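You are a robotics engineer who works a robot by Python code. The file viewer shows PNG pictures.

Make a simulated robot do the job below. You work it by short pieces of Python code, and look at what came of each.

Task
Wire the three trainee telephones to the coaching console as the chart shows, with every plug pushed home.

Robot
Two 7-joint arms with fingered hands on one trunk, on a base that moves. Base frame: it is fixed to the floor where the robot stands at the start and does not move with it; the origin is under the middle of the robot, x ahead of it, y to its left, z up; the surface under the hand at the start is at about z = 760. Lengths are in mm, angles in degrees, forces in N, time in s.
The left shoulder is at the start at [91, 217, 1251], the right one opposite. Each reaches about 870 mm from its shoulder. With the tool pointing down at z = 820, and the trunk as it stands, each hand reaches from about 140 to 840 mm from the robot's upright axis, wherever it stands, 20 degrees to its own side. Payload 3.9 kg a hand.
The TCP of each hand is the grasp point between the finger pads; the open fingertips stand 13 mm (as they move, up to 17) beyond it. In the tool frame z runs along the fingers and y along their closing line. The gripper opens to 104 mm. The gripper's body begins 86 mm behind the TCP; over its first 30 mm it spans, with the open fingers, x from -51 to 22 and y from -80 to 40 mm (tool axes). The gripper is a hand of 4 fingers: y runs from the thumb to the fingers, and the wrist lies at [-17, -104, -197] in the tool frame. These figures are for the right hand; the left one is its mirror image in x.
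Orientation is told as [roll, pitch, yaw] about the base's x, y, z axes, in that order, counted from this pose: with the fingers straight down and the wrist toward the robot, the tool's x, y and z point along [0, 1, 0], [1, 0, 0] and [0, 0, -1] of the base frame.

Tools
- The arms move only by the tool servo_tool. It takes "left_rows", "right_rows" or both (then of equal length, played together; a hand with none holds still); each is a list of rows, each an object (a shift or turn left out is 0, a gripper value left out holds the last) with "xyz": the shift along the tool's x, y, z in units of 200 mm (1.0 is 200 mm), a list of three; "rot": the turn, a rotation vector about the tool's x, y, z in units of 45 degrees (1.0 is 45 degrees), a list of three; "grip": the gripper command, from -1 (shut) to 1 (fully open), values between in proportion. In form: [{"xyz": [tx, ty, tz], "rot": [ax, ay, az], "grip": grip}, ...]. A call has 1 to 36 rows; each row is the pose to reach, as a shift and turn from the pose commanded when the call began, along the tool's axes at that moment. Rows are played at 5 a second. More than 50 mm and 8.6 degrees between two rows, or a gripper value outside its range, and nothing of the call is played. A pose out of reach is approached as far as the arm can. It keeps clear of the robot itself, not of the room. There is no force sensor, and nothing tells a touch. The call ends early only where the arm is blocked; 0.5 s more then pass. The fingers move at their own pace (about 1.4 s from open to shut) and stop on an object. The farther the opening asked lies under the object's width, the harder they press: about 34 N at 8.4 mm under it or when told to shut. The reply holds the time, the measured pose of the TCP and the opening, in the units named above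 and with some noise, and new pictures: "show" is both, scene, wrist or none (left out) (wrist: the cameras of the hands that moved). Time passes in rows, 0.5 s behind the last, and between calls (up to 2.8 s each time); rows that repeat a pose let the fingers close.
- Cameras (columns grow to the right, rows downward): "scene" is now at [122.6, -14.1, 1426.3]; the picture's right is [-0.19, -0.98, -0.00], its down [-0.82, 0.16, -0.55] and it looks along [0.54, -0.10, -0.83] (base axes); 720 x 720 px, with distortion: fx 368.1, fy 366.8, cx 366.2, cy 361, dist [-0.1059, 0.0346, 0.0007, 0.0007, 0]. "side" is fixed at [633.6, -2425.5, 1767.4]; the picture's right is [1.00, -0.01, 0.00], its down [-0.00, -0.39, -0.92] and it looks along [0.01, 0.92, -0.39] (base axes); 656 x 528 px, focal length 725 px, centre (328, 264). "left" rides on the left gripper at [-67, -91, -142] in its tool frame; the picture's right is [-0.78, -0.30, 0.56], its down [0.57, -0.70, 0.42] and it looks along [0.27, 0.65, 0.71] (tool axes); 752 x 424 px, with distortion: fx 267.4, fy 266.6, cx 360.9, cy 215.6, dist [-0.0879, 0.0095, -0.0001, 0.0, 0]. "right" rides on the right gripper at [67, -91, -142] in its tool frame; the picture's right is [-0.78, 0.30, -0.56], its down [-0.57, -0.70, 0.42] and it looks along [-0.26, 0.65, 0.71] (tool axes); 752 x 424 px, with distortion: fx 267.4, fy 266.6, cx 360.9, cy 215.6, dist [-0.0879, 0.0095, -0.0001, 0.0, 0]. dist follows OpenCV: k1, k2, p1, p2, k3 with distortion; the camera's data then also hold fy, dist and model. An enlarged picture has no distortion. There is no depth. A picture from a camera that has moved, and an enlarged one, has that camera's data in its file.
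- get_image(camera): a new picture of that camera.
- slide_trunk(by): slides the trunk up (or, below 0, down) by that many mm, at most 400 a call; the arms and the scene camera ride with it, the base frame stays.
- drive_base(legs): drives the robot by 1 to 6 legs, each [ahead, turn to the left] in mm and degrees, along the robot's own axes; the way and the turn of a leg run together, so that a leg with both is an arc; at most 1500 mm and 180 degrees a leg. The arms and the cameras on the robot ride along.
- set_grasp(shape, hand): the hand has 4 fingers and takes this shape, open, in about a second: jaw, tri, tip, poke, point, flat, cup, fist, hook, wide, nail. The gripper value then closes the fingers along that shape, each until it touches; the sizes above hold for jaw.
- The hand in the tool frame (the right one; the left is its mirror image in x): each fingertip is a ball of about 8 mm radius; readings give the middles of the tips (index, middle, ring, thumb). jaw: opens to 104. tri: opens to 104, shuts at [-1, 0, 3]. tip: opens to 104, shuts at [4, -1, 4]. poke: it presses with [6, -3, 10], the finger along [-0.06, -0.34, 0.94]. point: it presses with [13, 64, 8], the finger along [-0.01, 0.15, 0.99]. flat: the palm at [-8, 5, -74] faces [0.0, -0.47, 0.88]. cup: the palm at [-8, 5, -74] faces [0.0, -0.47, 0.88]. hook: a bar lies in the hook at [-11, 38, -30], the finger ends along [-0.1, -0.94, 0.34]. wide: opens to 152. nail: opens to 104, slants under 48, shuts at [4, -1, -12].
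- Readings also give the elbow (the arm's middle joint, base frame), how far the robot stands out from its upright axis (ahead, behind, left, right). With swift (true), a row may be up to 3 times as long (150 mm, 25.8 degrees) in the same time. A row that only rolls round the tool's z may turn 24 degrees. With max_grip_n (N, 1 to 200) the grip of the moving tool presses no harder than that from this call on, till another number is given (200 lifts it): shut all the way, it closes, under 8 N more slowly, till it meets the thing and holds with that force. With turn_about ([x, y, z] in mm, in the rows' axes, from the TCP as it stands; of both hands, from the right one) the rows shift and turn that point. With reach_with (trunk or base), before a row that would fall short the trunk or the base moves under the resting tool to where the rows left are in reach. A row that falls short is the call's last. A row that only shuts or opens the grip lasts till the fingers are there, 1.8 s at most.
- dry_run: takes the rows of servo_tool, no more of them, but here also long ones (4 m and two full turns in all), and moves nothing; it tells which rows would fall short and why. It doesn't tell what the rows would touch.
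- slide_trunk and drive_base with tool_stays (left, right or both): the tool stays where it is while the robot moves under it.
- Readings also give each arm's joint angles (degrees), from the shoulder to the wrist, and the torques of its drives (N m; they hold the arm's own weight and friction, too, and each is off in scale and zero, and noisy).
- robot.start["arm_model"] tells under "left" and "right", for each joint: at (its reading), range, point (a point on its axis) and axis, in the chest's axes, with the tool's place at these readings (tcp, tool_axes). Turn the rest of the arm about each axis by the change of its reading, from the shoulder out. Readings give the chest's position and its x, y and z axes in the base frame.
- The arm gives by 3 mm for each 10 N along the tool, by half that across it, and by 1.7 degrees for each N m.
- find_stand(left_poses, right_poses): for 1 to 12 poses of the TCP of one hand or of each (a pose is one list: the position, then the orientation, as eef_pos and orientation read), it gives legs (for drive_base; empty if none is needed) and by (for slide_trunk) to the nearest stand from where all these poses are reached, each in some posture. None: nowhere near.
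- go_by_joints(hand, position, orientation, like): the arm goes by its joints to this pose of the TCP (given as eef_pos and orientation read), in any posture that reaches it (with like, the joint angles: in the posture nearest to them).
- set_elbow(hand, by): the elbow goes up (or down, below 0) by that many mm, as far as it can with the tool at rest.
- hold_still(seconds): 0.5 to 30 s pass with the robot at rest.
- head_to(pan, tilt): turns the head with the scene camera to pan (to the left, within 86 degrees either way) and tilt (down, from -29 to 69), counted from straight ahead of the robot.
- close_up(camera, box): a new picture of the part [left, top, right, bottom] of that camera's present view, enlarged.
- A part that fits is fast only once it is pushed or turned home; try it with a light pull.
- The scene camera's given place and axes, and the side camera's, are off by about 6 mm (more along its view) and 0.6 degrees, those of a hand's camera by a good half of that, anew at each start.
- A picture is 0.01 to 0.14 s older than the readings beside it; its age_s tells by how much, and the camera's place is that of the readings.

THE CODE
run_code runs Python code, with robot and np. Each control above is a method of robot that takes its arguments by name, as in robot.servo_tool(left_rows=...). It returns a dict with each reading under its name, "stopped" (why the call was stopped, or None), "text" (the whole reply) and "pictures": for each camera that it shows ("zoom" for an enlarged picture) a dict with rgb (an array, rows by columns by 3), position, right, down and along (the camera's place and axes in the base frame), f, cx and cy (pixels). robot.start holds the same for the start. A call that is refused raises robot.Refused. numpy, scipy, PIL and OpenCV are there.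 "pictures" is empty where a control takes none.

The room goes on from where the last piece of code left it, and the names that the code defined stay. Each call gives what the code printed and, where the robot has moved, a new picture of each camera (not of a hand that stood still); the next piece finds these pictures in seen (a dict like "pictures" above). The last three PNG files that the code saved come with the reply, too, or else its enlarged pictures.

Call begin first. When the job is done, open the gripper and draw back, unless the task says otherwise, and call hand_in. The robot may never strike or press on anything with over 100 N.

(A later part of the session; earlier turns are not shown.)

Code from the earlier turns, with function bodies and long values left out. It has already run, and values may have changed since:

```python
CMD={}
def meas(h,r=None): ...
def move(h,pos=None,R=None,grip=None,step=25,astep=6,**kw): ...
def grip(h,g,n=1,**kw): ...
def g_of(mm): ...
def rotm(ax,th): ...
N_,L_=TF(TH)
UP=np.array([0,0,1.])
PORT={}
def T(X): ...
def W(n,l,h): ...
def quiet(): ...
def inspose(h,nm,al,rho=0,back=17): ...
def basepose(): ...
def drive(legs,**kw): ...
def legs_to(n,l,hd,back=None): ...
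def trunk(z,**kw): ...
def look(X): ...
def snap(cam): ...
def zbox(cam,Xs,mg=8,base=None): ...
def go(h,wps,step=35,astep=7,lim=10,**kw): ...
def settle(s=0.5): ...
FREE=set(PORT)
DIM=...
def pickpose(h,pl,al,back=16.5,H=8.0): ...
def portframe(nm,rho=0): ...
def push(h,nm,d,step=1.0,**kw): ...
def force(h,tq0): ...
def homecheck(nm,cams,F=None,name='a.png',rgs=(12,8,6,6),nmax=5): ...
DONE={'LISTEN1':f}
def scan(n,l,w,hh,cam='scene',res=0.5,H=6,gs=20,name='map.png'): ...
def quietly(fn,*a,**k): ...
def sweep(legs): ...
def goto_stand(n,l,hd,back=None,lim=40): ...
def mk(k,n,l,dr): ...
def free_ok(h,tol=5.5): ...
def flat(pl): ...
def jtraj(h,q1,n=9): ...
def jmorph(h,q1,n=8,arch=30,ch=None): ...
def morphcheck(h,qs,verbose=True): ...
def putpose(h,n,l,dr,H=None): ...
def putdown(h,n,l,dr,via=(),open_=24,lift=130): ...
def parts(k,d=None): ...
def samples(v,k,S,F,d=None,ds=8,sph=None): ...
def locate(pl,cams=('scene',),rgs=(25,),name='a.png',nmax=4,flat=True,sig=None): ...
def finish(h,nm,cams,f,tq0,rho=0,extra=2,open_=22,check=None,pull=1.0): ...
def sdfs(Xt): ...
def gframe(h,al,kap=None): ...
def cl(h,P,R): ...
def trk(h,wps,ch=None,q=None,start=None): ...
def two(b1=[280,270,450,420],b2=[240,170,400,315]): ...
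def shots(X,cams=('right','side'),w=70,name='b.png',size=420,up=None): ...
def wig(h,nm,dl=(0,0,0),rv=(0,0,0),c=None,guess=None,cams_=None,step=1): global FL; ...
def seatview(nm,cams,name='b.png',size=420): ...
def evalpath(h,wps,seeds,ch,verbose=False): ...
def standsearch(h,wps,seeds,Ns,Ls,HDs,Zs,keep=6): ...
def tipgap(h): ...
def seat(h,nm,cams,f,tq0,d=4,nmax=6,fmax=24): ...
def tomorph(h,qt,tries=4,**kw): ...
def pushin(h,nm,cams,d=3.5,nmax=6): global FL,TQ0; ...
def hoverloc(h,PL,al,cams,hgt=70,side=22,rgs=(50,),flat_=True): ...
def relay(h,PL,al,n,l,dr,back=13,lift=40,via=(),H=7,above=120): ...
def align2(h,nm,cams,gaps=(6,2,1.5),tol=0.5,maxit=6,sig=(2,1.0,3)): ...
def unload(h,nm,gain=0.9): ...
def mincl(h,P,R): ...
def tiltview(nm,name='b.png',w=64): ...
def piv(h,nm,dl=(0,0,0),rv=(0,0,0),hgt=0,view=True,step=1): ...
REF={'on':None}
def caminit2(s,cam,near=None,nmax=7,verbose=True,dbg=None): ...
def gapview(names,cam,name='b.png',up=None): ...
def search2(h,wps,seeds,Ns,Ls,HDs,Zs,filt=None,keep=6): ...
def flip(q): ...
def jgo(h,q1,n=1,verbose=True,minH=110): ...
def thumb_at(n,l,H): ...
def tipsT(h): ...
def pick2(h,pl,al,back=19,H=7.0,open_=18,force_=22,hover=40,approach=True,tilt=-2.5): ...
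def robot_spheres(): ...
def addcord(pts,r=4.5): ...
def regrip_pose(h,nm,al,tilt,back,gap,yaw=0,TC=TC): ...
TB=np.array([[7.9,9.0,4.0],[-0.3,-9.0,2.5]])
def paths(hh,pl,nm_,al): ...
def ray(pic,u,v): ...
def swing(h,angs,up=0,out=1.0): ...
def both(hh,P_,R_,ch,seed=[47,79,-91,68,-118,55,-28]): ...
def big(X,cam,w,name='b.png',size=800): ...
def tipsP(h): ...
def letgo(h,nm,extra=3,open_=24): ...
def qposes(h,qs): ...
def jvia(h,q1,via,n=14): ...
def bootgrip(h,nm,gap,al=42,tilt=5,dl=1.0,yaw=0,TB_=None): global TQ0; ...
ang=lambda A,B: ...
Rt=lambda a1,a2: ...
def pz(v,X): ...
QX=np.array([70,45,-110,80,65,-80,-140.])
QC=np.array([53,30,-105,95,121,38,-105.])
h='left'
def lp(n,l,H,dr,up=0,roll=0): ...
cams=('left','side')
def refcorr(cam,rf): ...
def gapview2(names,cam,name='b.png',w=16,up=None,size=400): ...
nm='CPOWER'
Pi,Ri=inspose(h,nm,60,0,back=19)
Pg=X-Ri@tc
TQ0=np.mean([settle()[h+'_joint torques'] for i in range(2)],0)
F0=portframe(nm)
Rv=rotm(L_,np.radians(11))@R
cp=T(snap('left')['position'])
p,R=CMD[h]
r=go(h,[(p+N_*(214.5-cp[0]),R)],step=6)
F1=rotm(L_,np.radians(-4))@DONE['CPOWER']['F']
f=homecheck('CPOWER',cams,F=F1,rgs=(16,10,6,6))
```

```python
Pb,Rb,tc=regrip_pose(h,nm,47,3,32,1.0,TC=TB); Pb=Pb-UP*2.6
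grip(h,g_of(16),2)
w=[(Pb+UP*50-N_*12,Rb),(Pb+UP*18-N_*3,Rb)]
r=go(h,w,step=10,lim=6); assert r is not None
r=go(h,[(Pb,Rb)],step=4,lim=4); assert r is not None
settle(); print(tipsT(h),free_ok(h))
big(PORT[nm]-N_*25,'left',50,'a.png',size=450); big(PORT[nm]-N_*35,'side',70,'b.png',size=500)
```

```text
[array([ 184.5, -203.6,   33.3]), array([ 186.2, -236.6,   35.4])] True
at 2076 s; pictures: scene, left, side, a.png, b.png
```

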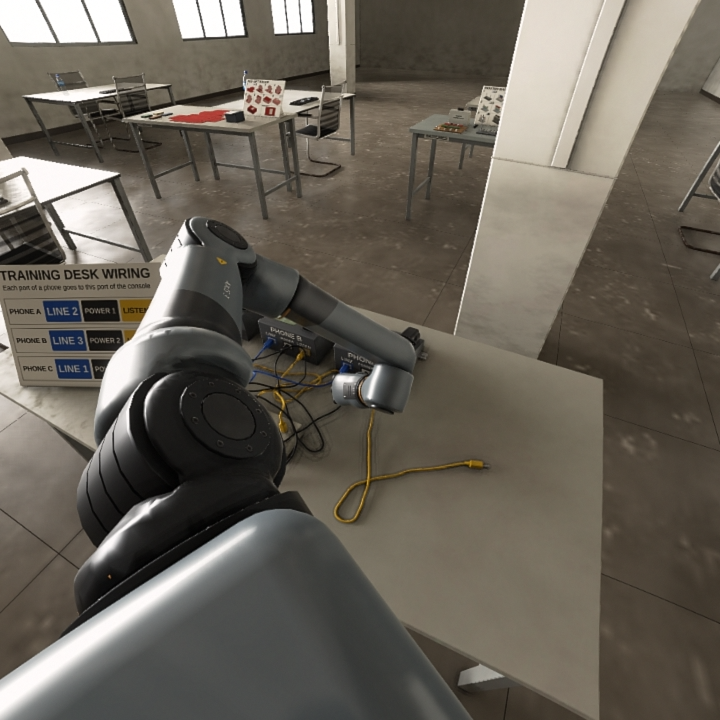

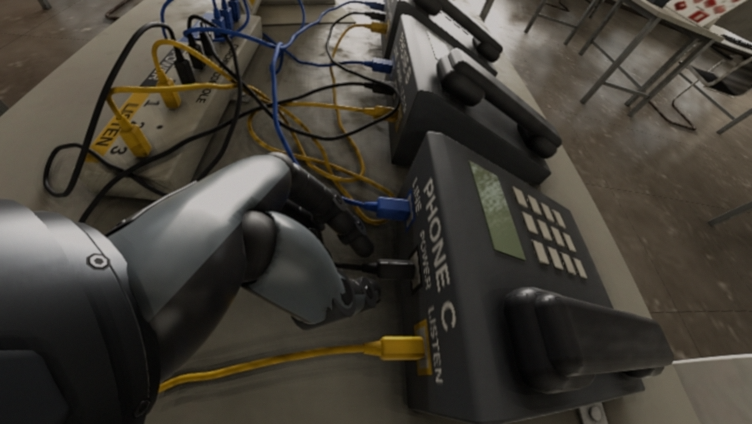

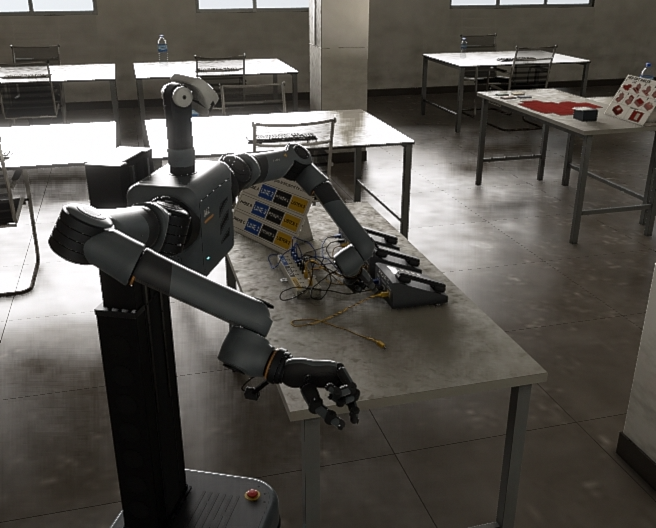

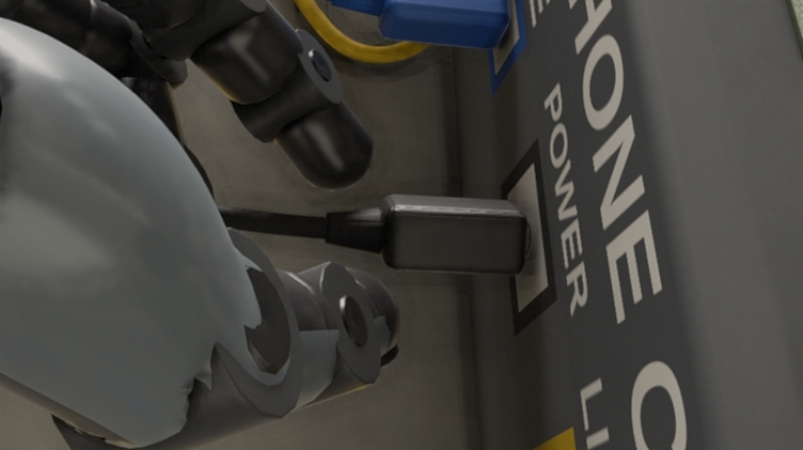

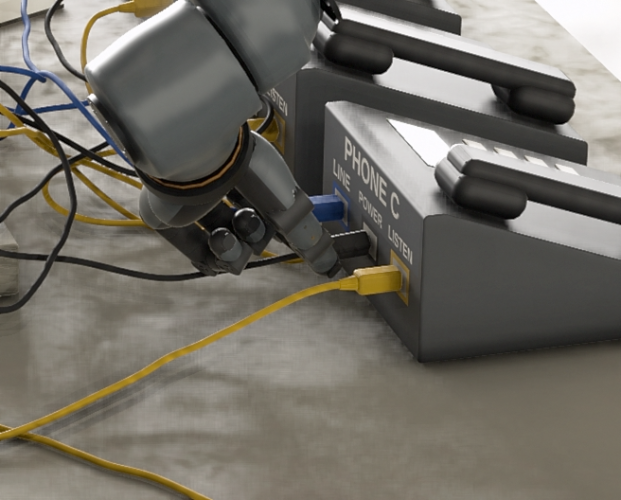

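```python
TQ0=np.mean([settle()[h+'_joint torques'] for i in range(2)],0)
grip(h,-1,3,max_grip_n=10); settle(); print(tipsT(h),tipgap(h),(F0.T@force(h,TQ0)).round(1))
big(PORT[nm]-N_*25,'left',40,'a.png',size=450); big(PORT[nm]-N_*25,'side',45,'b.png',size=450)
```

```text
[array([ 185.9, -211.3,   35.2]), array([ 184. , -229.4,   34.3])] 2.166177363441104 [ 0.3 -1.   1.8]
at 2079 s; pictures: scene, left, side, a.png, b.png
```

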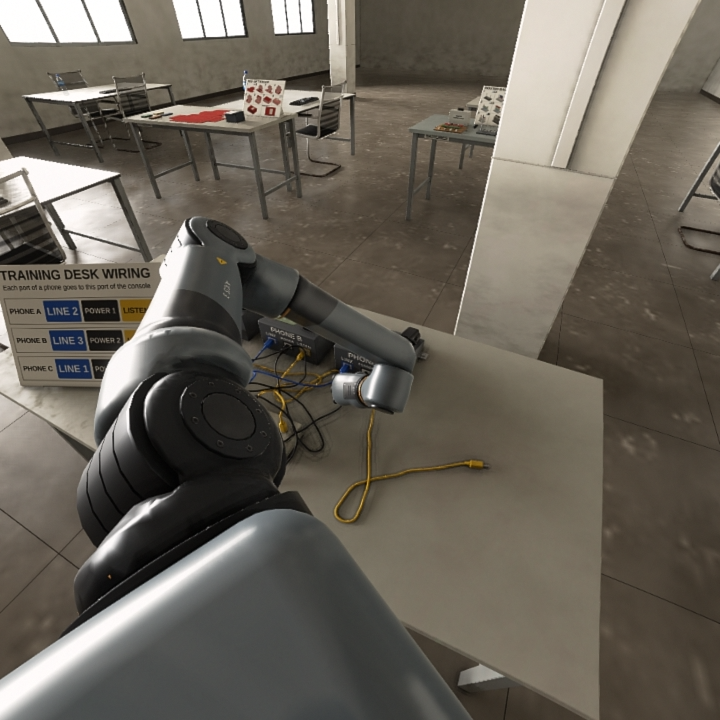

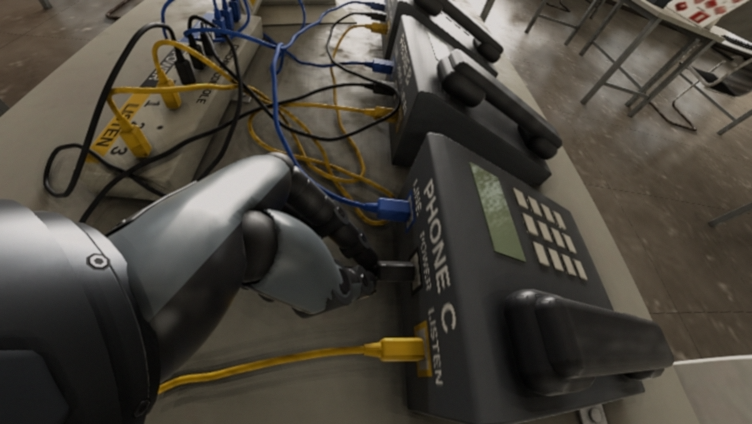

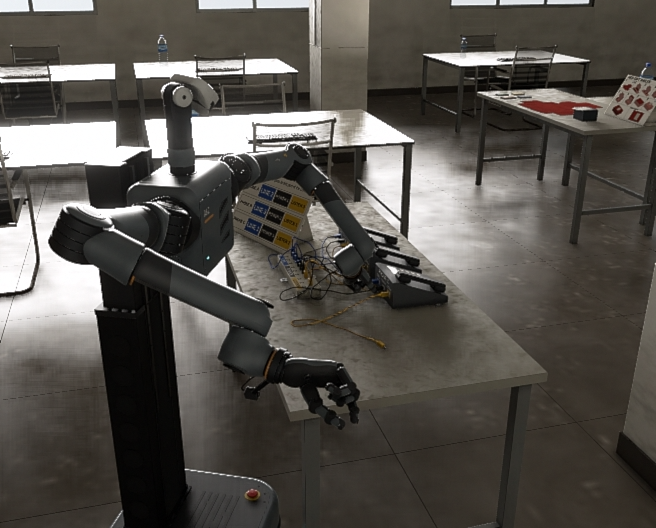

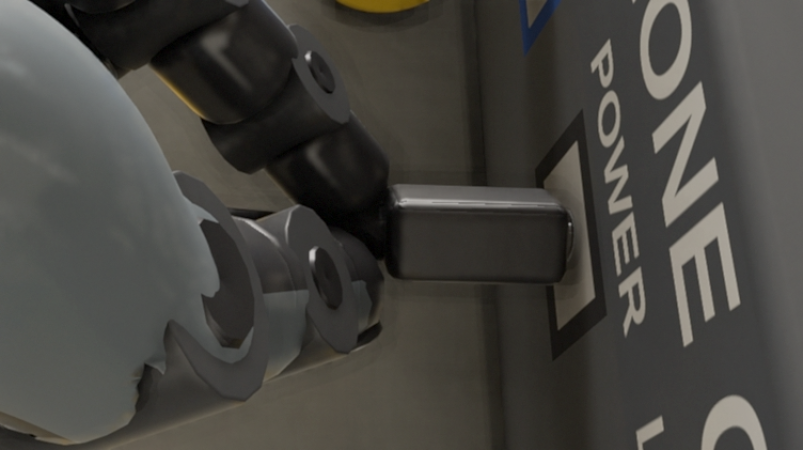

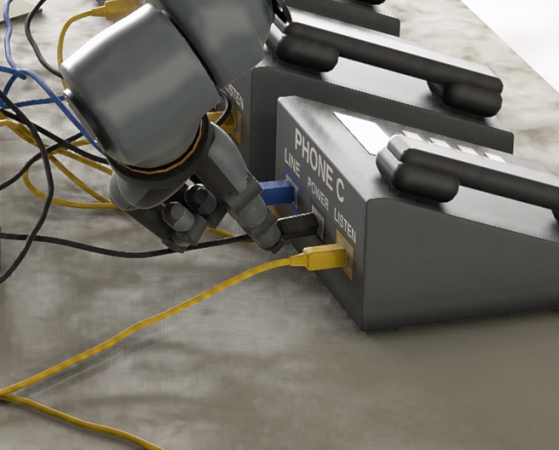

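```python
p,R=CMD[h]; move(h,p+UP*3+N_*1,R,step=1); settle(); print((F0.T@force(h,TQ0)).round(1),tipsT(h))
f,ls=quietly(homecheck,nm,cams,F=rotm(L_,np.radians(3))@f['F'],rgs=(16,10,6,6)); print(ls[-2])
for i in range(6):
    a_=F0.T@f['F'][:,0]; lat=np.clip(a_[1:]*30*0.4,-1,1)
    p,R=CMD[h]; move(h,p+N_*2+F0[:,1:]@lat,R,step=1); settle(); Fo=F0.T@force(h,TQ0)
    f,ls=quietly(homecheck,nm,cams,F=f['F'],rgs=(16,10,6,6)); print(Fo.round(1),tipsT(h),ls[-2])
    if Fo[0]>11 or tipgap(h)<0.5 or tipgap(h)>6: break
```

```text
[2.3 0.8 1.4] [array([ 186.3, -211.3,   37.2]), array([ 184.4, -229.4,   36.3])]
CPOWER tip depth 8.94  lateral -0.41 -0.75  tilt 1.6 -0.6 roll 37.4  shoulder gap 0.25
[3.8 0.5 1.1] [array([ 186.8, -211.3,   39.1]), array([ 184.4, -229. ,   38.1])] CPOWER tip depth 8.95  lateral -0.36 -0.70  tilt 0.7 -0.3 roll 37.8  shoulder gap 0.24
[ 6.6 -0.3  1.7] [array([ 186.6, -211.7,   38.9]), array([ 184.3, -229.7,   36.9])] CPOWER tip depth 8.85  lateral -0.42 -0.61  tilt 0.9 -0.2 roll 38.5  shoulder gap 0.34
[8.5 0.2 1.8] [array([ 188.8, -210.7,   39.2]), array([ 184.6, -228.2,   37.9])] CPOWER tip depth 9.07  lateral -0.35 -0.41  tilt 1.7 0.4 roll 38.5  shoulder gap 0.12
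[10.7 -0.3  2.4] [array([ 189. , -211.1,   39.4]), array([ 184.9, -228.6,   38.1])] CPOWER tip depth 9.38  lateral -0.41 -0.55  tilt 1.5 -0.1 roll 38.0  shoulder gap -0.18
[14.3 -1.5  2.2] [array([ 189. , -211. ,   39.7]), array([ 184.9, -228.5,   38.5])] CPOWER tip depth 9.90  lateral -0.30 -0.52  tilt 1.0 0.4 roll 37.4  shoulder gap -0.70
at 2087 s; pictures: scene, left, side, a.png
```

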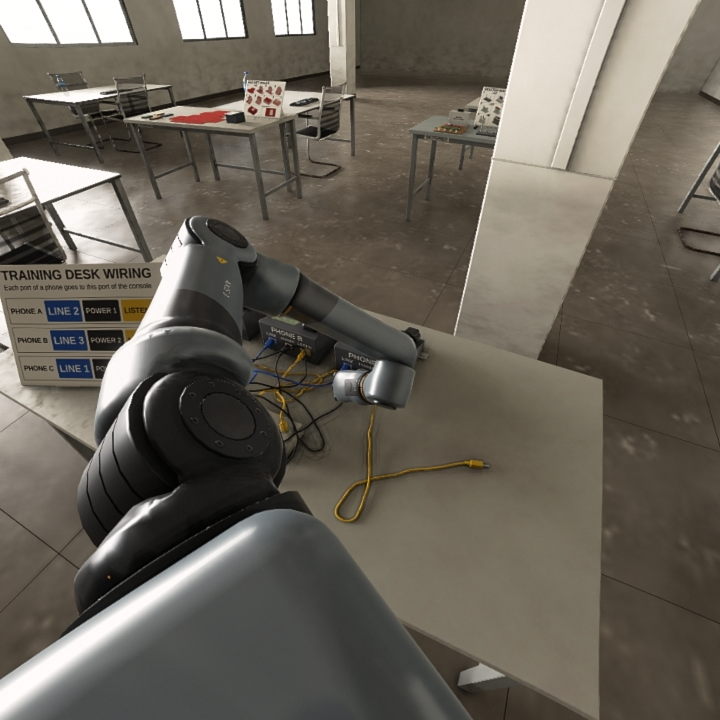

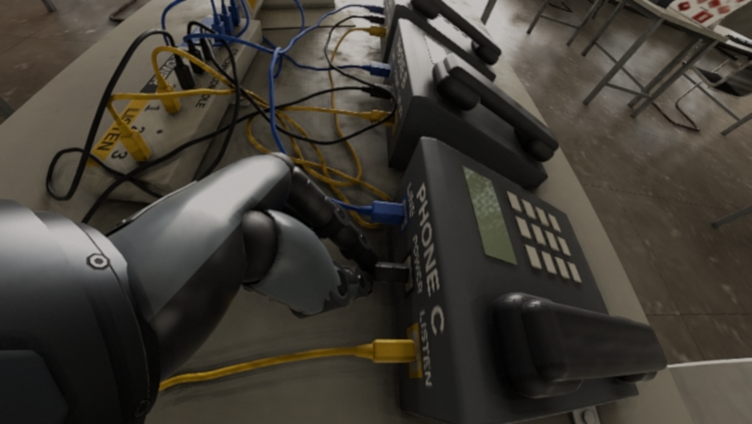

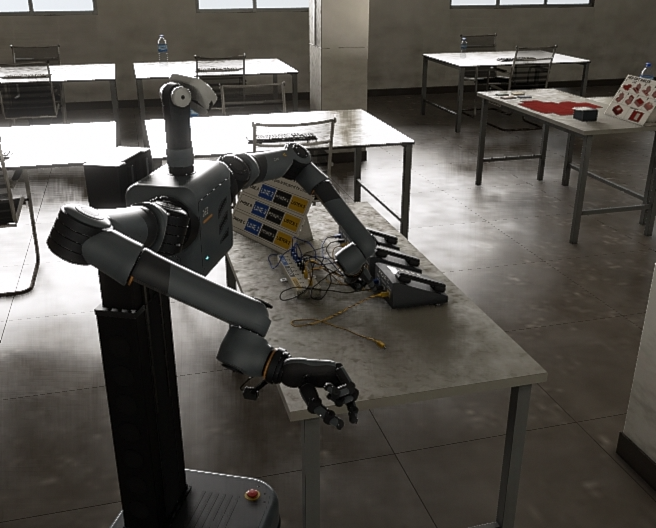

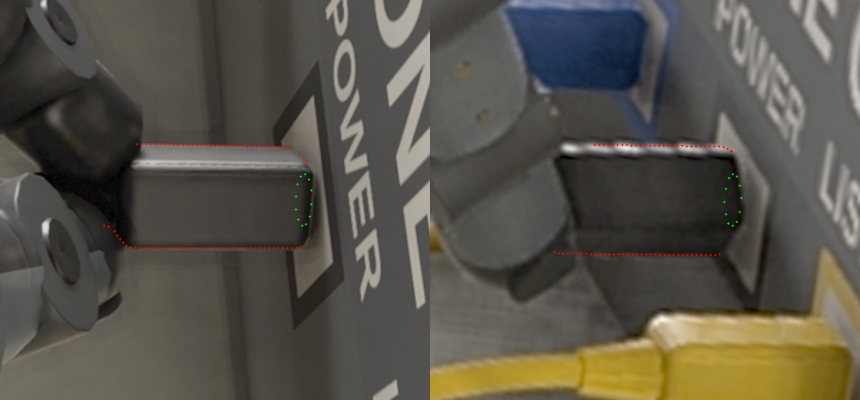

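```python
push(h,nm,1.0); settle(); print((F0.T@force(h,TQ0)).round(1))
push(h,nm,-8,step=1.5); settle(); print((F0.T@force(h,TQ0)).round(1),tipsT(h))
grip(h,g_of(18),3)
p,R=CMD[h]; r=move(h,p-N_*5,R,step=3)
p,R=CMD[h]; r=go(h,[(p+UP*25-N_*4,R),(p+UP*55-N_*10,R)],step=8,lim=0); assert r is not None
r=go(h,[(W(172,-270,92),Rv)],step=10); assert r is not None
settle(); cp=T(snap('left')['position'])
p,R=CMD[h]; r=go(h,[(p+N_*(214.5-cp[0]),R)],step=6); settle(); print(T(snap('left')['position']).round(1),cl(h,*meas(h)))
gapview2(['CLISTEN','CPOWER','CLINE'],'left',w=20)
f=homecheck('CPOWER',cams,F=f['F']); DONE['CPOWER']=f
```

```text
[15.2 -2.1  2.6]
[ 3.5 -1.7  1.6] [array([ 188.6, -211. ,   39.5]), array([ 184.4, -228.5,   38.2])]
[ 214.  -333.9  255.9] {'C': 38, 'plugs': 54}
  ref CLINE cam corr (N,L,H) [ 0.08 -0.33 -0.25] [(92, 0.3)]
CPOWER tip depth 9.56  lateral -0.35 -0.93  tilt 0.6 -0.7 roll 36.2  shoulder gap -0.36
[(88, 0.2), (86, 0.4)]
at 2098 s; pictures: scene, left, side, b.png, a.png
```

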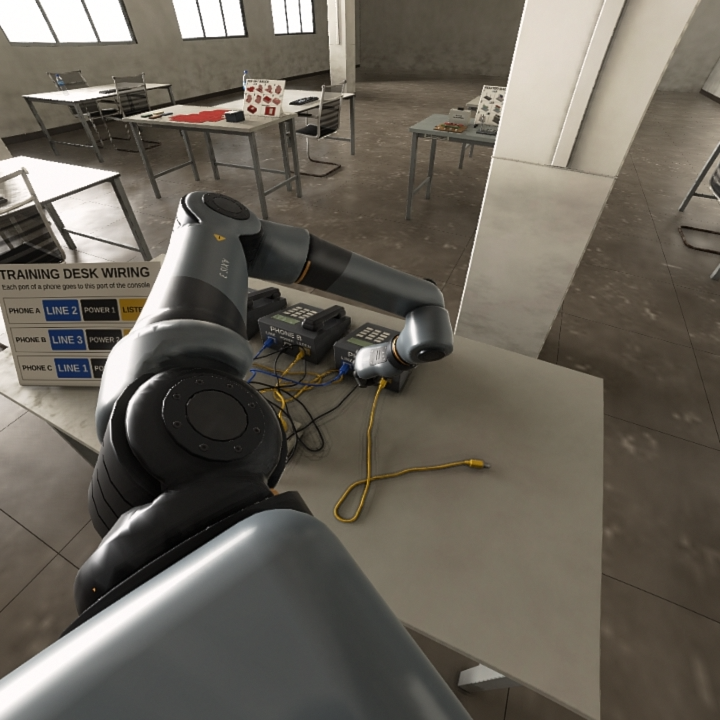

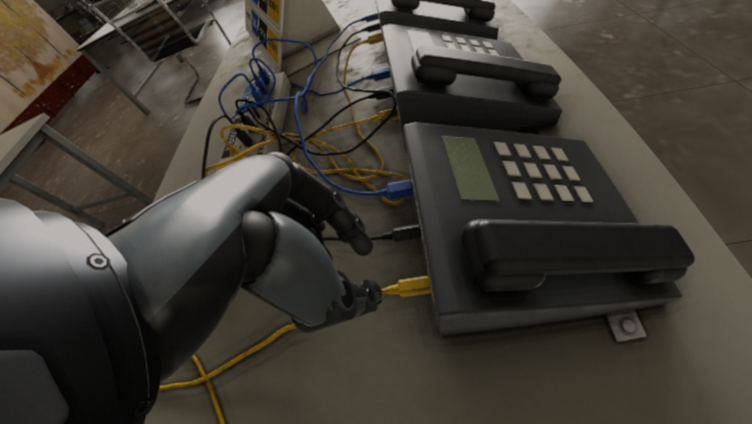

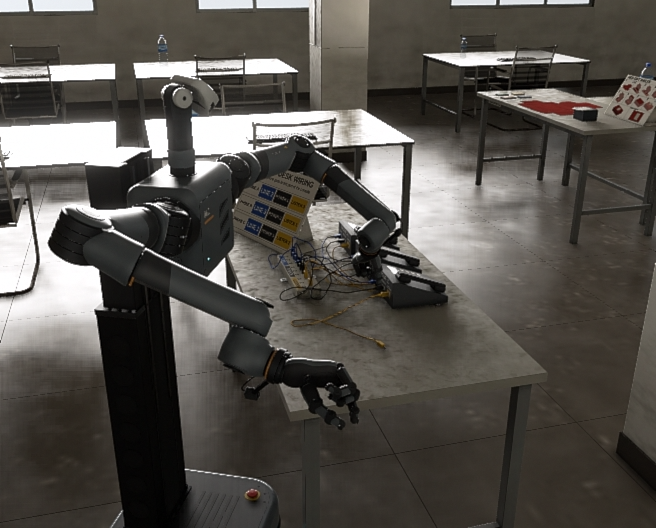

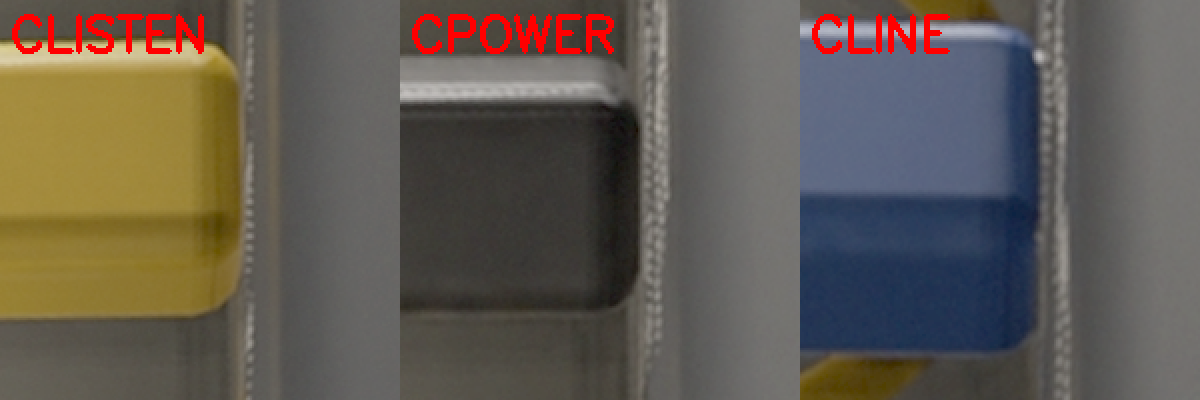

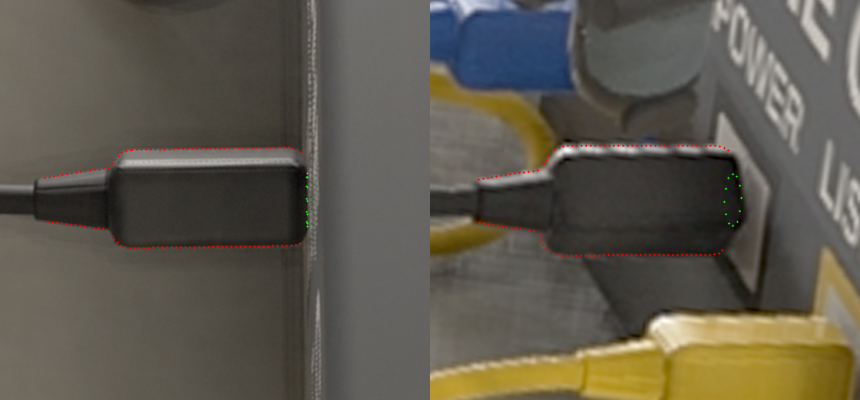

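```python
FREE.add('LISTEN2'); REF['on']=None
big(W(-10,-305,5),'left',70,'a.png',size=450)
big(W(-20,-330,5),'side',130,'b.png',size=450)
p,R=CMD[h]; r=go(h,[(p+UP*150-N_*30,R)]); assert r is not None
look(W(0,-330,0))
scan(30,-360,520,440,res=0.6)
```

```text
at 2101 s; pictures: scene, left, side, a.png, b.png, map.png
```

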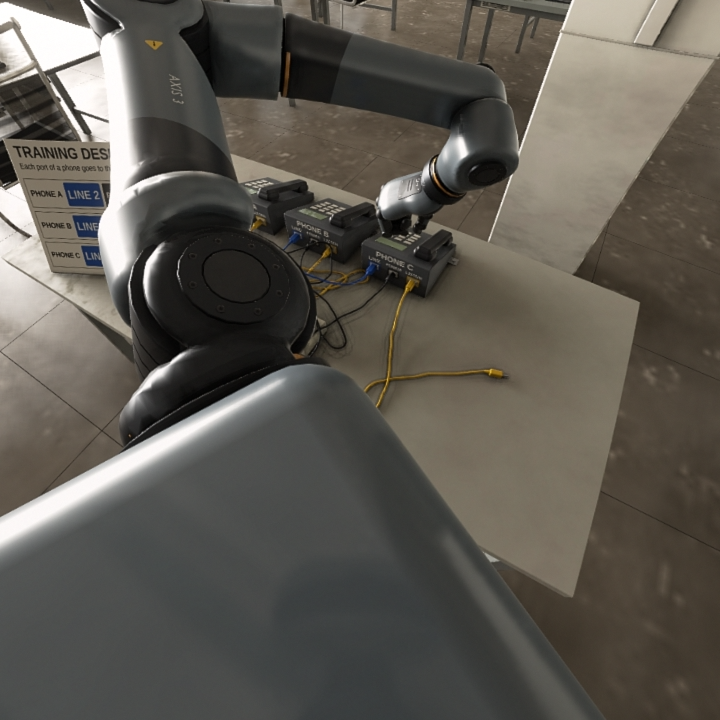

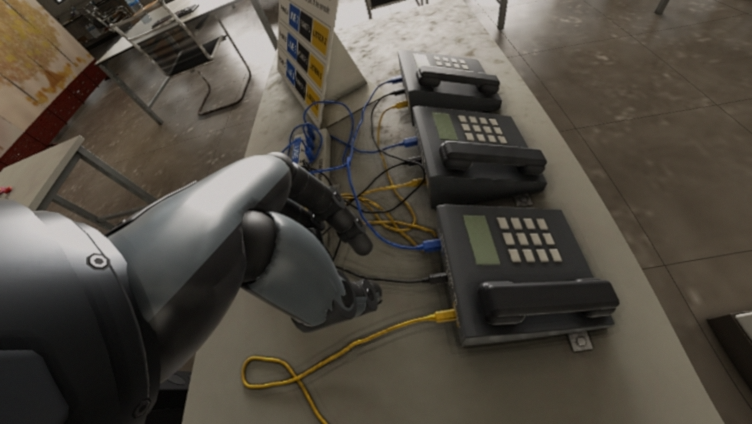

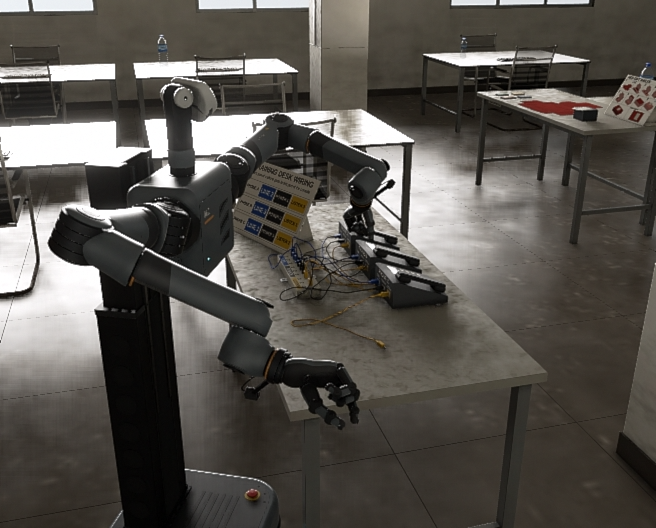

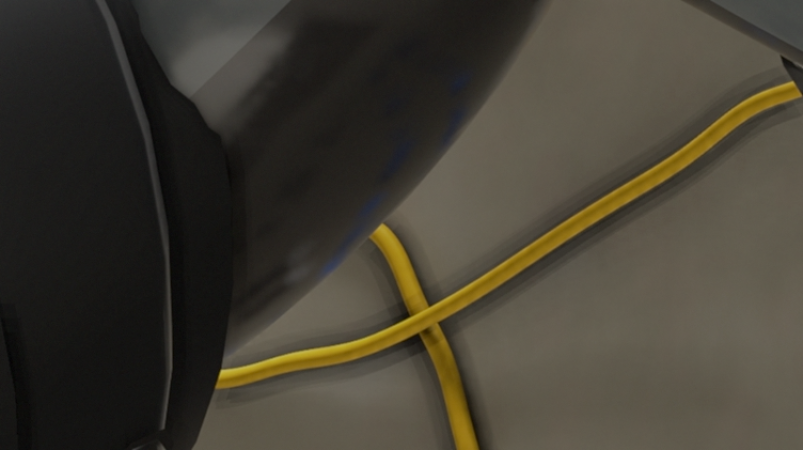

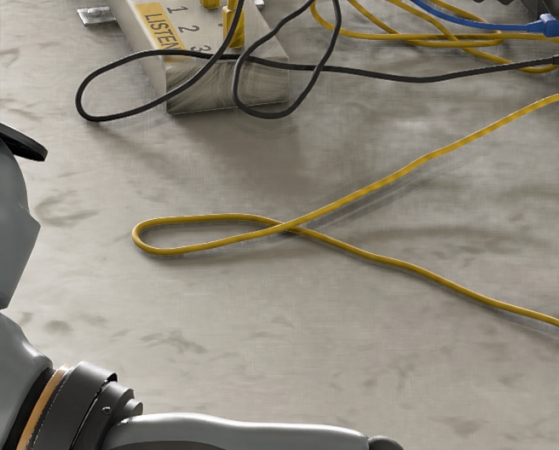

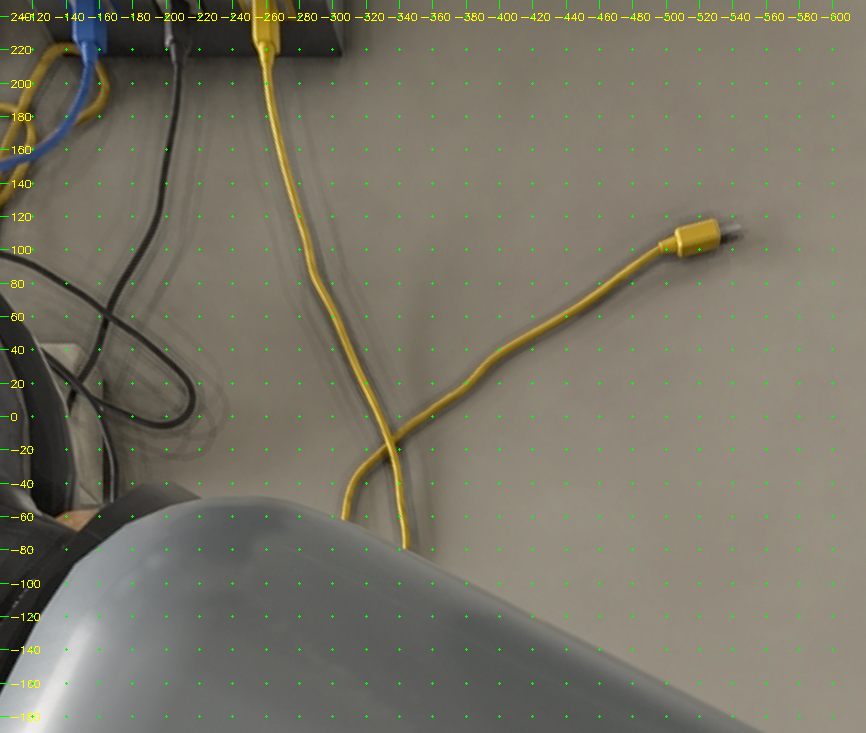

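```python
qs=jmorph('left',np.array([103,86,-109,105,-113,74,-32.]),n=6,arch=20)
print(morphcheck('left',qs))
r=go('left',qposes('left',qs)); assert r is not None
r=trunk(1360)
lg=legs_to(-405,-135,-10); print(np.round(lg),sweep(lg))
quiet()
```

```text
[  75.  100.  -81.  112. -106.   96.  -17.] [ 160. -295.  256.] [-21.   9. 100.] [140. 307. 283. 243.]
[  82.  100.  -86.  112. -108.   92.  -20.] [ 175. -321.  268.] [-24.  11.  93.] [142. 306. 281. 256.]
[  88.   98.  -91.  112. -109.   87.  -23.] [ 190. -346.  275.] [-26.  13.  86.] [144. 306. 278. 267.]
[  94.   95.  -97.  110. -110.   83.  -26.] [ 205. -372.  276.] [-27.  13.  79.] [147. 305. 274. 273.]
[  99.   91. -103.  108. -112.   79.  -29.] [ 220. -397.  273.] [-28.  11.  72.] [151. 304. 268. 273.]
[ 103.   86. -109.  105. -113.   74.  -32.] [ 236. -423.  268.] [-29.   9.  65.] [158. 304. 260. 268.]
[140. 304. 260. 243.]
[[   0.  -70.]
 [-345.    0.]
 [   0.   87.]] (np.float64(183.6545247407306), 'chart')
at 2105 s; pictures: scene, right, left, side, n.png
```

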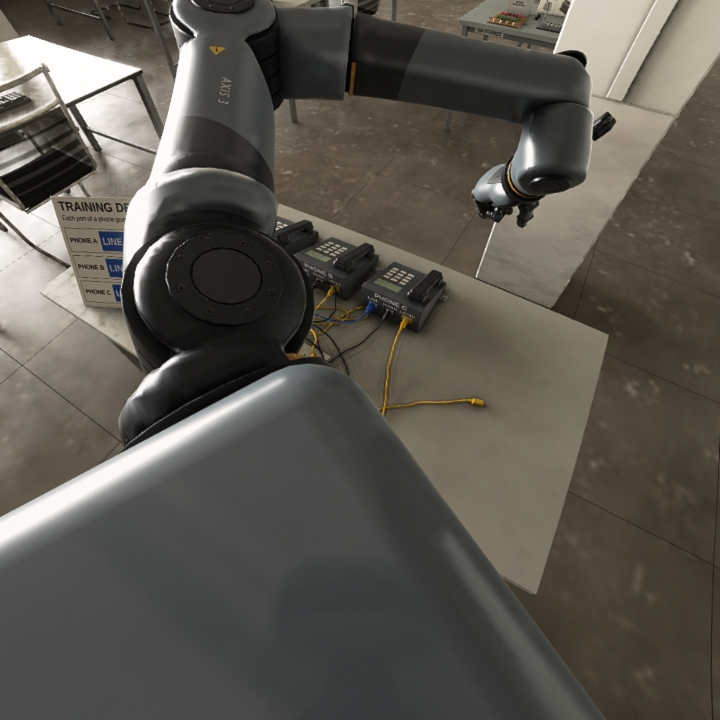

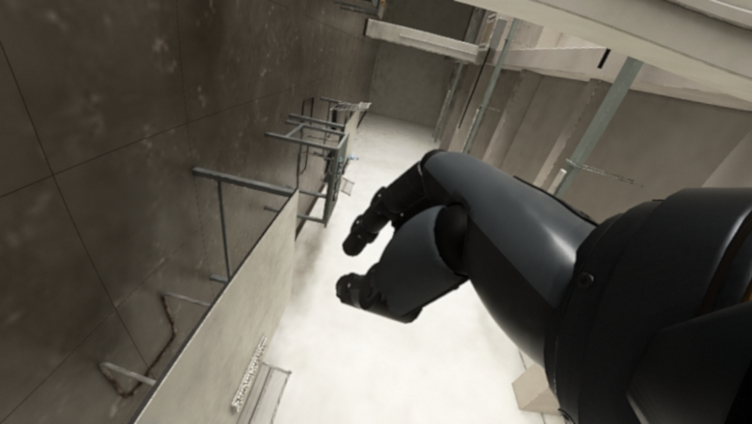

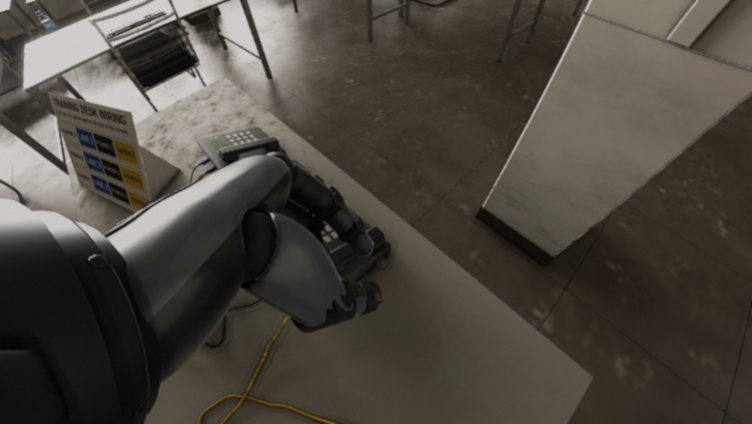

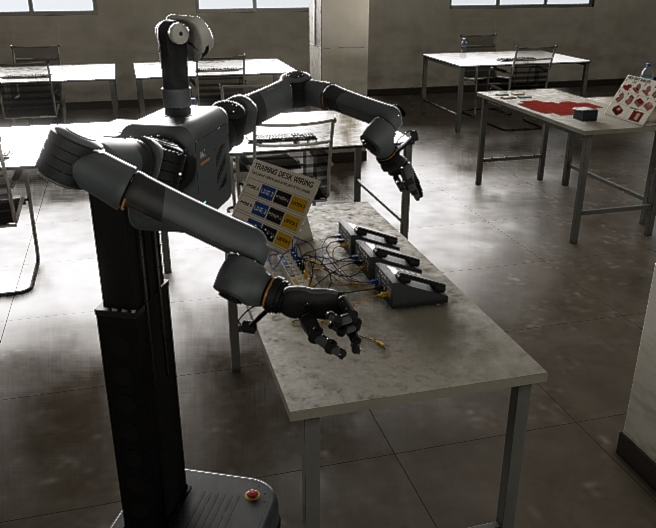

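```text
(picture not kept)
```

```python
PL=locate(mk('LISTEN',108,-530,-73),('scene',),rgs=(40,))
for al in (55,60):
    Pp,Rp=pickpose('right',PL,al,18,7); print(al,cl('right',Pp,Rp))
    res=search2('right',[(Pp+UP*80,Rp),(Pp,Rp)],[QX],(-405,-385),(-200,-165,-130),(-15,-5),(1225,1275),keep=6)
Pi,Ri=inspose('right','LISTEN2',60,6)
res=search2('right',[(Pi+UP*60,Ri),(Pi,Ri)],[QC],(-405,-385),(-200,-165,-130),(-15,-5),(1360,),keep=12)
```

```text
plug at [ 110.5 -530.8    6.2] dir -75.7 pitch 0.7 roll -0.3 [(140, 0.4)]
55 {'table': 4}
(-385, -130, -5, 1275) sc 22 ([70, 45, -102, 78, 89, -93, -121], [63, 33, -104, 60, 87, -87, -126]) m 22 clr 64 body 198
(-385, -165, -5, 1275) sc 21 ([72, 41, -102, 78, 91, -94, -118], [64, 30, -104, 60, 89, -88, -123]) m 21 clr 66 body 193
(-405, -130, -5, 1275) sc 21 ([70, 41, -101, 71, 90, -94, -125], [62, 27, -103, 50, 87, -88, -131]) m 21 clr 61 body 186
(-385, -200, -5, 1275) sc 21 ([73, 37, -103, 78, 94, -94, -115], [65, 26, -105, 59, 90, -89, -121]) m 21 clr 66 body 186
(-405, -165, -5, 1275) sc 20 ([71, 38, -102, 71, 92, -95, -121], [63, 25, -103, 50, 89, -89, -128]) m 20 clr 63 body 181
(-405, -200, -5, 1275) sc 20 ([73, 34, -102, 71, 94, -95, -119], [64, 21, -104, 49, 91, -90, -126]) m 20 clr 64 body 174
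60 {'table': 9}
(-385, -130, -5, 1275) sc 22 ([70, 47, -100, 78, 91, -93, -126], [62, 35, -101, 60, 89, -87, -131]) m 22 clr 72 body 203
(-385, -165, -5, 1275) sc 22 ([71, 43, -100, 79, 93, -93, -122], [64, 32, -102, 61, 90, -87, -128]) m 22 clr 75 body 197
(-385, -200, -5, 1275) sc 22 ([72, 40, -100, 78, 95, -93, -119], [65, 28, -102, 61, 92, -88, -125]) m 22 clr 77 body 191
(-405, -130, -5, 1275) sc 21 ([70, 43, -99, 71, 92, -94, -129], [62, 29, -101, 50, 89, -88, -136]) m 21 clr 67 body 190
(-405, -165, -5, 1275) sc 21 ([71, 40, -99, 72, 93, -94, -126], [63, 27, -101, 51, 91, -89, -132]) m 21 clr 70 body 186
(-405, -200, -5, 1275) sc 21 ([72, 36, -100, 71, 95, -94, -122], [64, 23, -102, 51, 92, -89, -130]) m 21 clr 73 body 180
(-405, -130, -15, 1360) sc 40 ([42, 29, -100, 103, 123, 40, -130], [36, 23, -101, 89, 110, 39, -119]) m 41 clr 80 body 103
(-405, -165, -5, 1360) sc 39 ([38, 31, -97, 105, 125, 47, -133], [33, 25, -99, 91, 114, 46, -123]) m 39 clr 79 body 95
(-385, -130, -15, 1360) sc 38 ([40, 30, -100, 106, 122, 42, -132], [35, 24, -102, 92, 109, 40, -121]) m 38 clr 79 body 92
(-385, -165, -15, 1360) sc 38 ([42, 24, -101, 102, 126, 44, -134], [36, 18, -103, 88, 113, 42, -123]) m 38 clr 79 body 92
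(-405, -165, -15, 1360) sc 38 ([43, 23, -100, 100, 126, 42, -132], [37, 17, -102, 86, 114, 40, -122]) m 38 clr 79 body 102
(-385, -165, -5, 1360) sc 37 ([36, 32, -97, 107, 124, 49, -135], [32, 26, -99, 93, 113, 47, -125]) m 37 clr 79 body 83
(-405, -200, -5, 1360) sc 36 ([39, 25, -97, 101, 128, 49, -135], [34, 19, -99, 87, 117, 47, -125]) m 36 clr 79 body 97
(-385, -200, -5, 1360) sc 36 ([37, 25, -98, 103, 127, 50, -136], [33, 20, -100, 89, 117, 48, -127]) m 36 clr 79 body 86
(-405, -130, -5, 1360) sc 35 ([36, 37, -96, 109, 121, 45, -131], [32, 31, -97, 95, 110, 44, -121]) m 35 clr 79 body 94
(-385, -200, -15, 1360) sc 35 ([42, 17, -101, 98, 128, 45, -136], [36, 12, -103, 84, 116, 43, -125]) m 35 clr 79 body 81
(-405, -200, -15, 1360) sc 34 ([44, 16, -100, 95, 129, 44, -134], [38, 11, -102, 81, 117, 41, -123]) m 34 clr 79 body 81
(-385, -130, -5, 1360) sc 33 ([34, 38, -96, 111, 120, 46, -133], [30, 32, -98, 97, 109, 45, -123]) m 33 clr 79 body 82
at 2105 s; pictures: a.png
```

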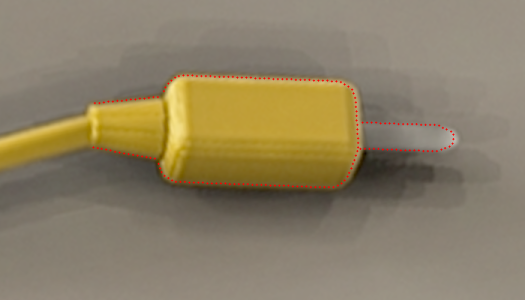

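```python
r=goto_stand(-422,-130,-9); assert r is not None and not r.get('stopped')
s_=T(np.r_[basepose()[0],0]); r=drive([[-388-s_[0],0]])
print(T(meas('left')[0]).round(),T(meas('right')[0]).round())
look(W(40,-200,40))
big(W(0,-110,70),'scene',190,'a.png',size=700); big(W(0,-110,70),'side',190,'b.png',size=700)
```

```text
legs [[0.0, -67.0], [-348.0, 0.0], [0.0, 85.0]] sweep (np.float64(169.55200963471887), 'chart')
stand [-429. -138.] -8.0 z 1356.1
stand [-385. -146.] -8.0 z 1357.2
[243. 128. 403.] [  85. -753.  408.]
at 2117 s; pictures: scene, right, left, side, a.png, b.png
```

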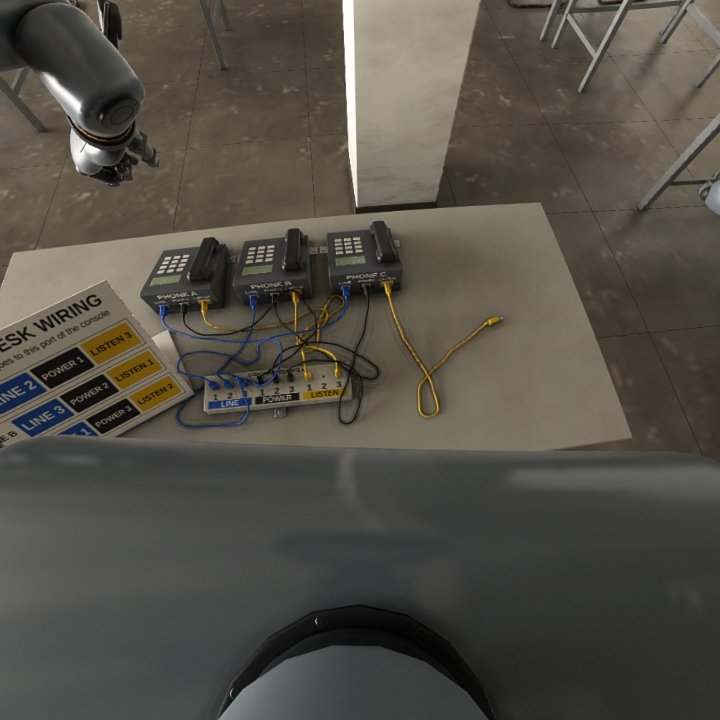

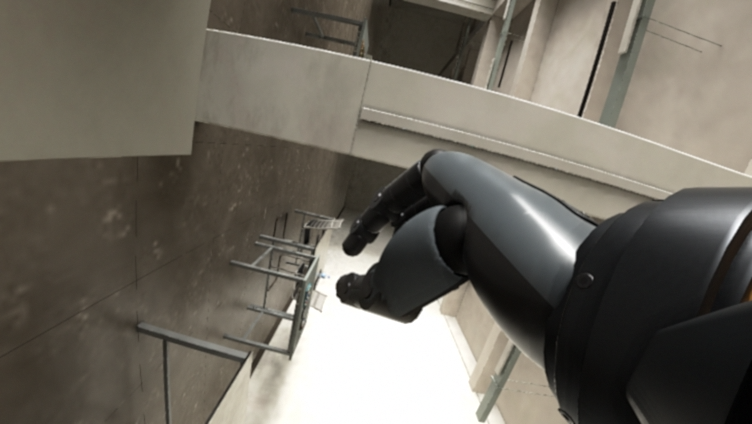

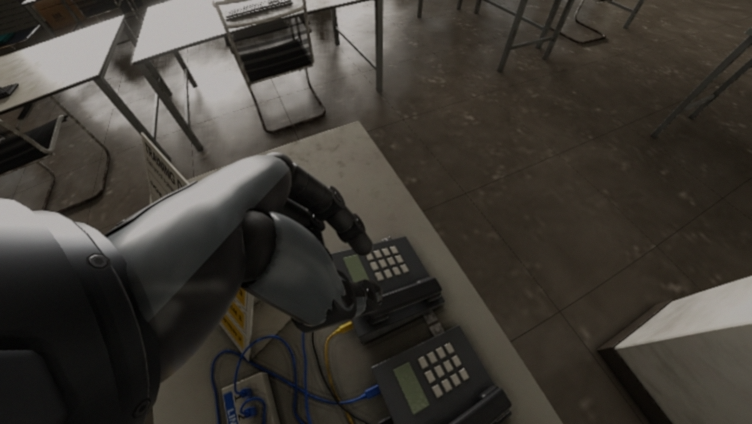

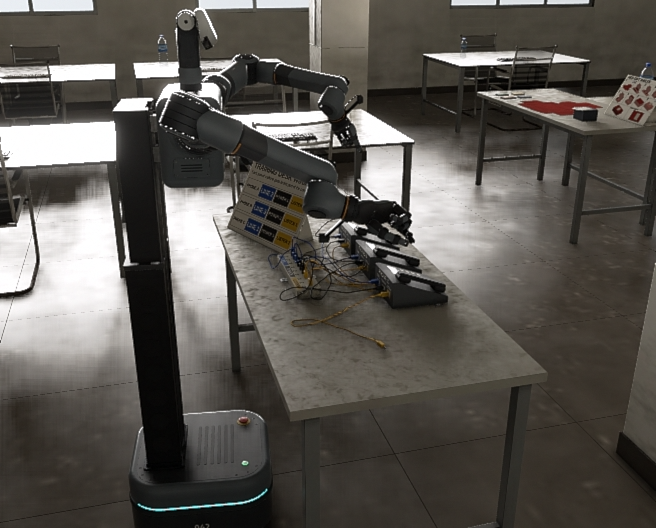

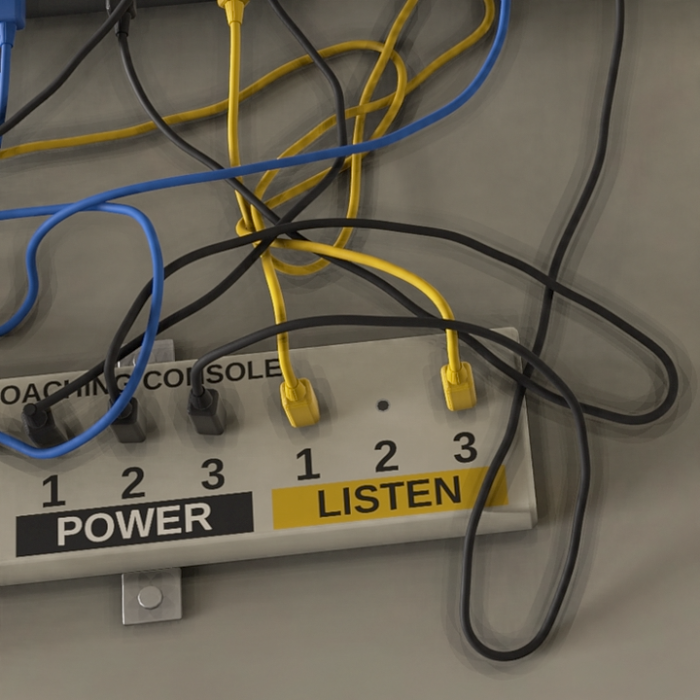

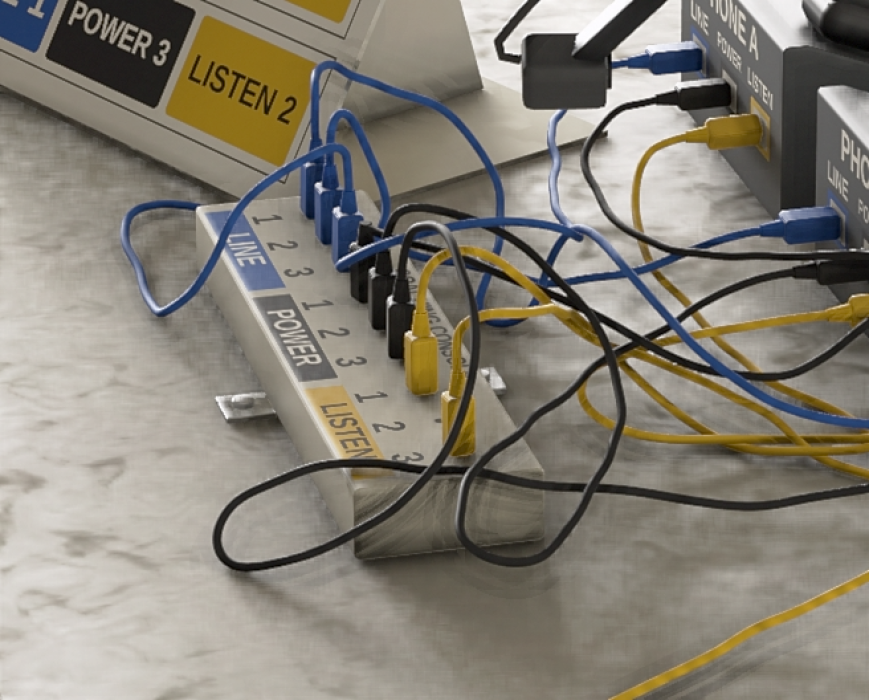

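```python
def zb(X,cam,w): c=np.array(X); return zbox(cam,[c+np.array([i,j,k])*w/2 for i in(1,-1) for j in(1,-1) for k in (1,-1)],0)
za=zb(W(0,-110,70),'scene',190); zs=zb(W(0,-110,70),'side',190)
def rayz(z,u,size=700):
    s=z['rgb'].shape[0]/size; d=z['along']+np.array(z['right'])*(u[0]*s-z['cx'])/z['f']+np.array(z['down'])*(u[1]*s-z['cy'])/z['f']; return np.array(z['position']),d/np.linalg.norm(d)
def dens(c,n=30): 
    c=np.array(c,float); return np.concatenate([np.linspace(a,b,n) for a,b in zip(c[:-1],c[1:])])
def tri_curve(ca,cs):
    out=[]; rs=[rayz(zs,u) for u in dens(cs)]
    for u in ca:
        o,d=rayz(za,u); best=None
        for o2,d2 in rs:
            A=np.stack([d,-d2],1); t=np.linalg.lstsq(A,o2-o,rcond=None)[0]; e=np.linalg.norm(o+d*t[0]-o2-d2*t[1])
            if best is None or e<best[0]: best=(e,o+d*t[0])
        out.append([*T(best[1]).round(),round(best[0],1)])
    return np.array(out)
print('port',tri_curve([(383,405)],[(438,420),(438,421)]))
print('P3 rise',tri_curve([(200,375),(215,352),(260,333),(330,320)],[(398,300),(402,245),(412,228),(428,226),(447,236),(462,262)]))
print('P3 arc',tri_curve([(380,320),(440,323),(500,338),(545,368)],[(428,226),(447,236),(462,262),(472,300),(475,360),(465,410)]))
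print('P3 fall',tri_curve([(575,410),(585,470),(578,550),(545,640),(500,656)],[(475,360),(465,410),(440,462),(400,505),(330,545),(250,567),(222,555)]))
print('C loop',tri_curve([(466,600),(472,510),(500,440),(525,380),(550,290)],[(216,535),(235,500),(290,475),(350,464),(420,468),(520,484),(620,491)]))
print('L3',tri_curve([(455,350),(440,300),(400,272),(330,250)],[(456,380),(460,335),(475,315),(520,311),(555,308)]))
print('P2',tri_curve([(330,223),(420,230),(520,265),(610,315),(665,365)],[(440,208),(500,228),(560,285),(605,340),(622,410),(600,475),(560,540)]))
quiet()
```

```text
port [[  -0.  -102.    33.     0.6]]
P3 rise [[  0. -38.  85.   0.]
 [  5. -45.  95.   0.]
 [  8. -63. 101.   0.]
 [  9. -90. 106.   0.]]
P3 arc [[   1.  -110.   118.     0. ]
 [   7.  -131.    95.     0. ]
 [   2.  -153.    86.     0.1]
 [  -5.  -169.    69.     0. ]]
P3 fall [[ -18.  -180.    52.     0.3]
 [ -37.  -181.    33.     0.4]
 [ -65.  -175.    16.     0.4]
 [ -98.  -158.     6.     0.1]
 [-101.  -139.     0.     0.9]]
C loop [[ -82.  -129.    22.     0.2]
 [ -48.  -135.    32.     0.4]
 [ -21.  -148.    33.     0.2]
 [   5.  -161.    31.     0.2]
 [  45.  -175.    28.     0.1]]
L3 [[   1.  -135.    82.     0.1]
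 [  19.  -132.    91.     0.2]
 [  35.  -117.    84.     0.1]
 [  54.   -89.    72.     0.7]]
P2 [[  73.   -88.    57.     0. ]
 [  70.  -124.    48.     0.1]
 [   6.  -163.   143.     0.1]
 [  31.  -199.    28.     0. ]
 [   8.  -220.    24.    13.1]]
at 2117 s; pictures: n.png
```

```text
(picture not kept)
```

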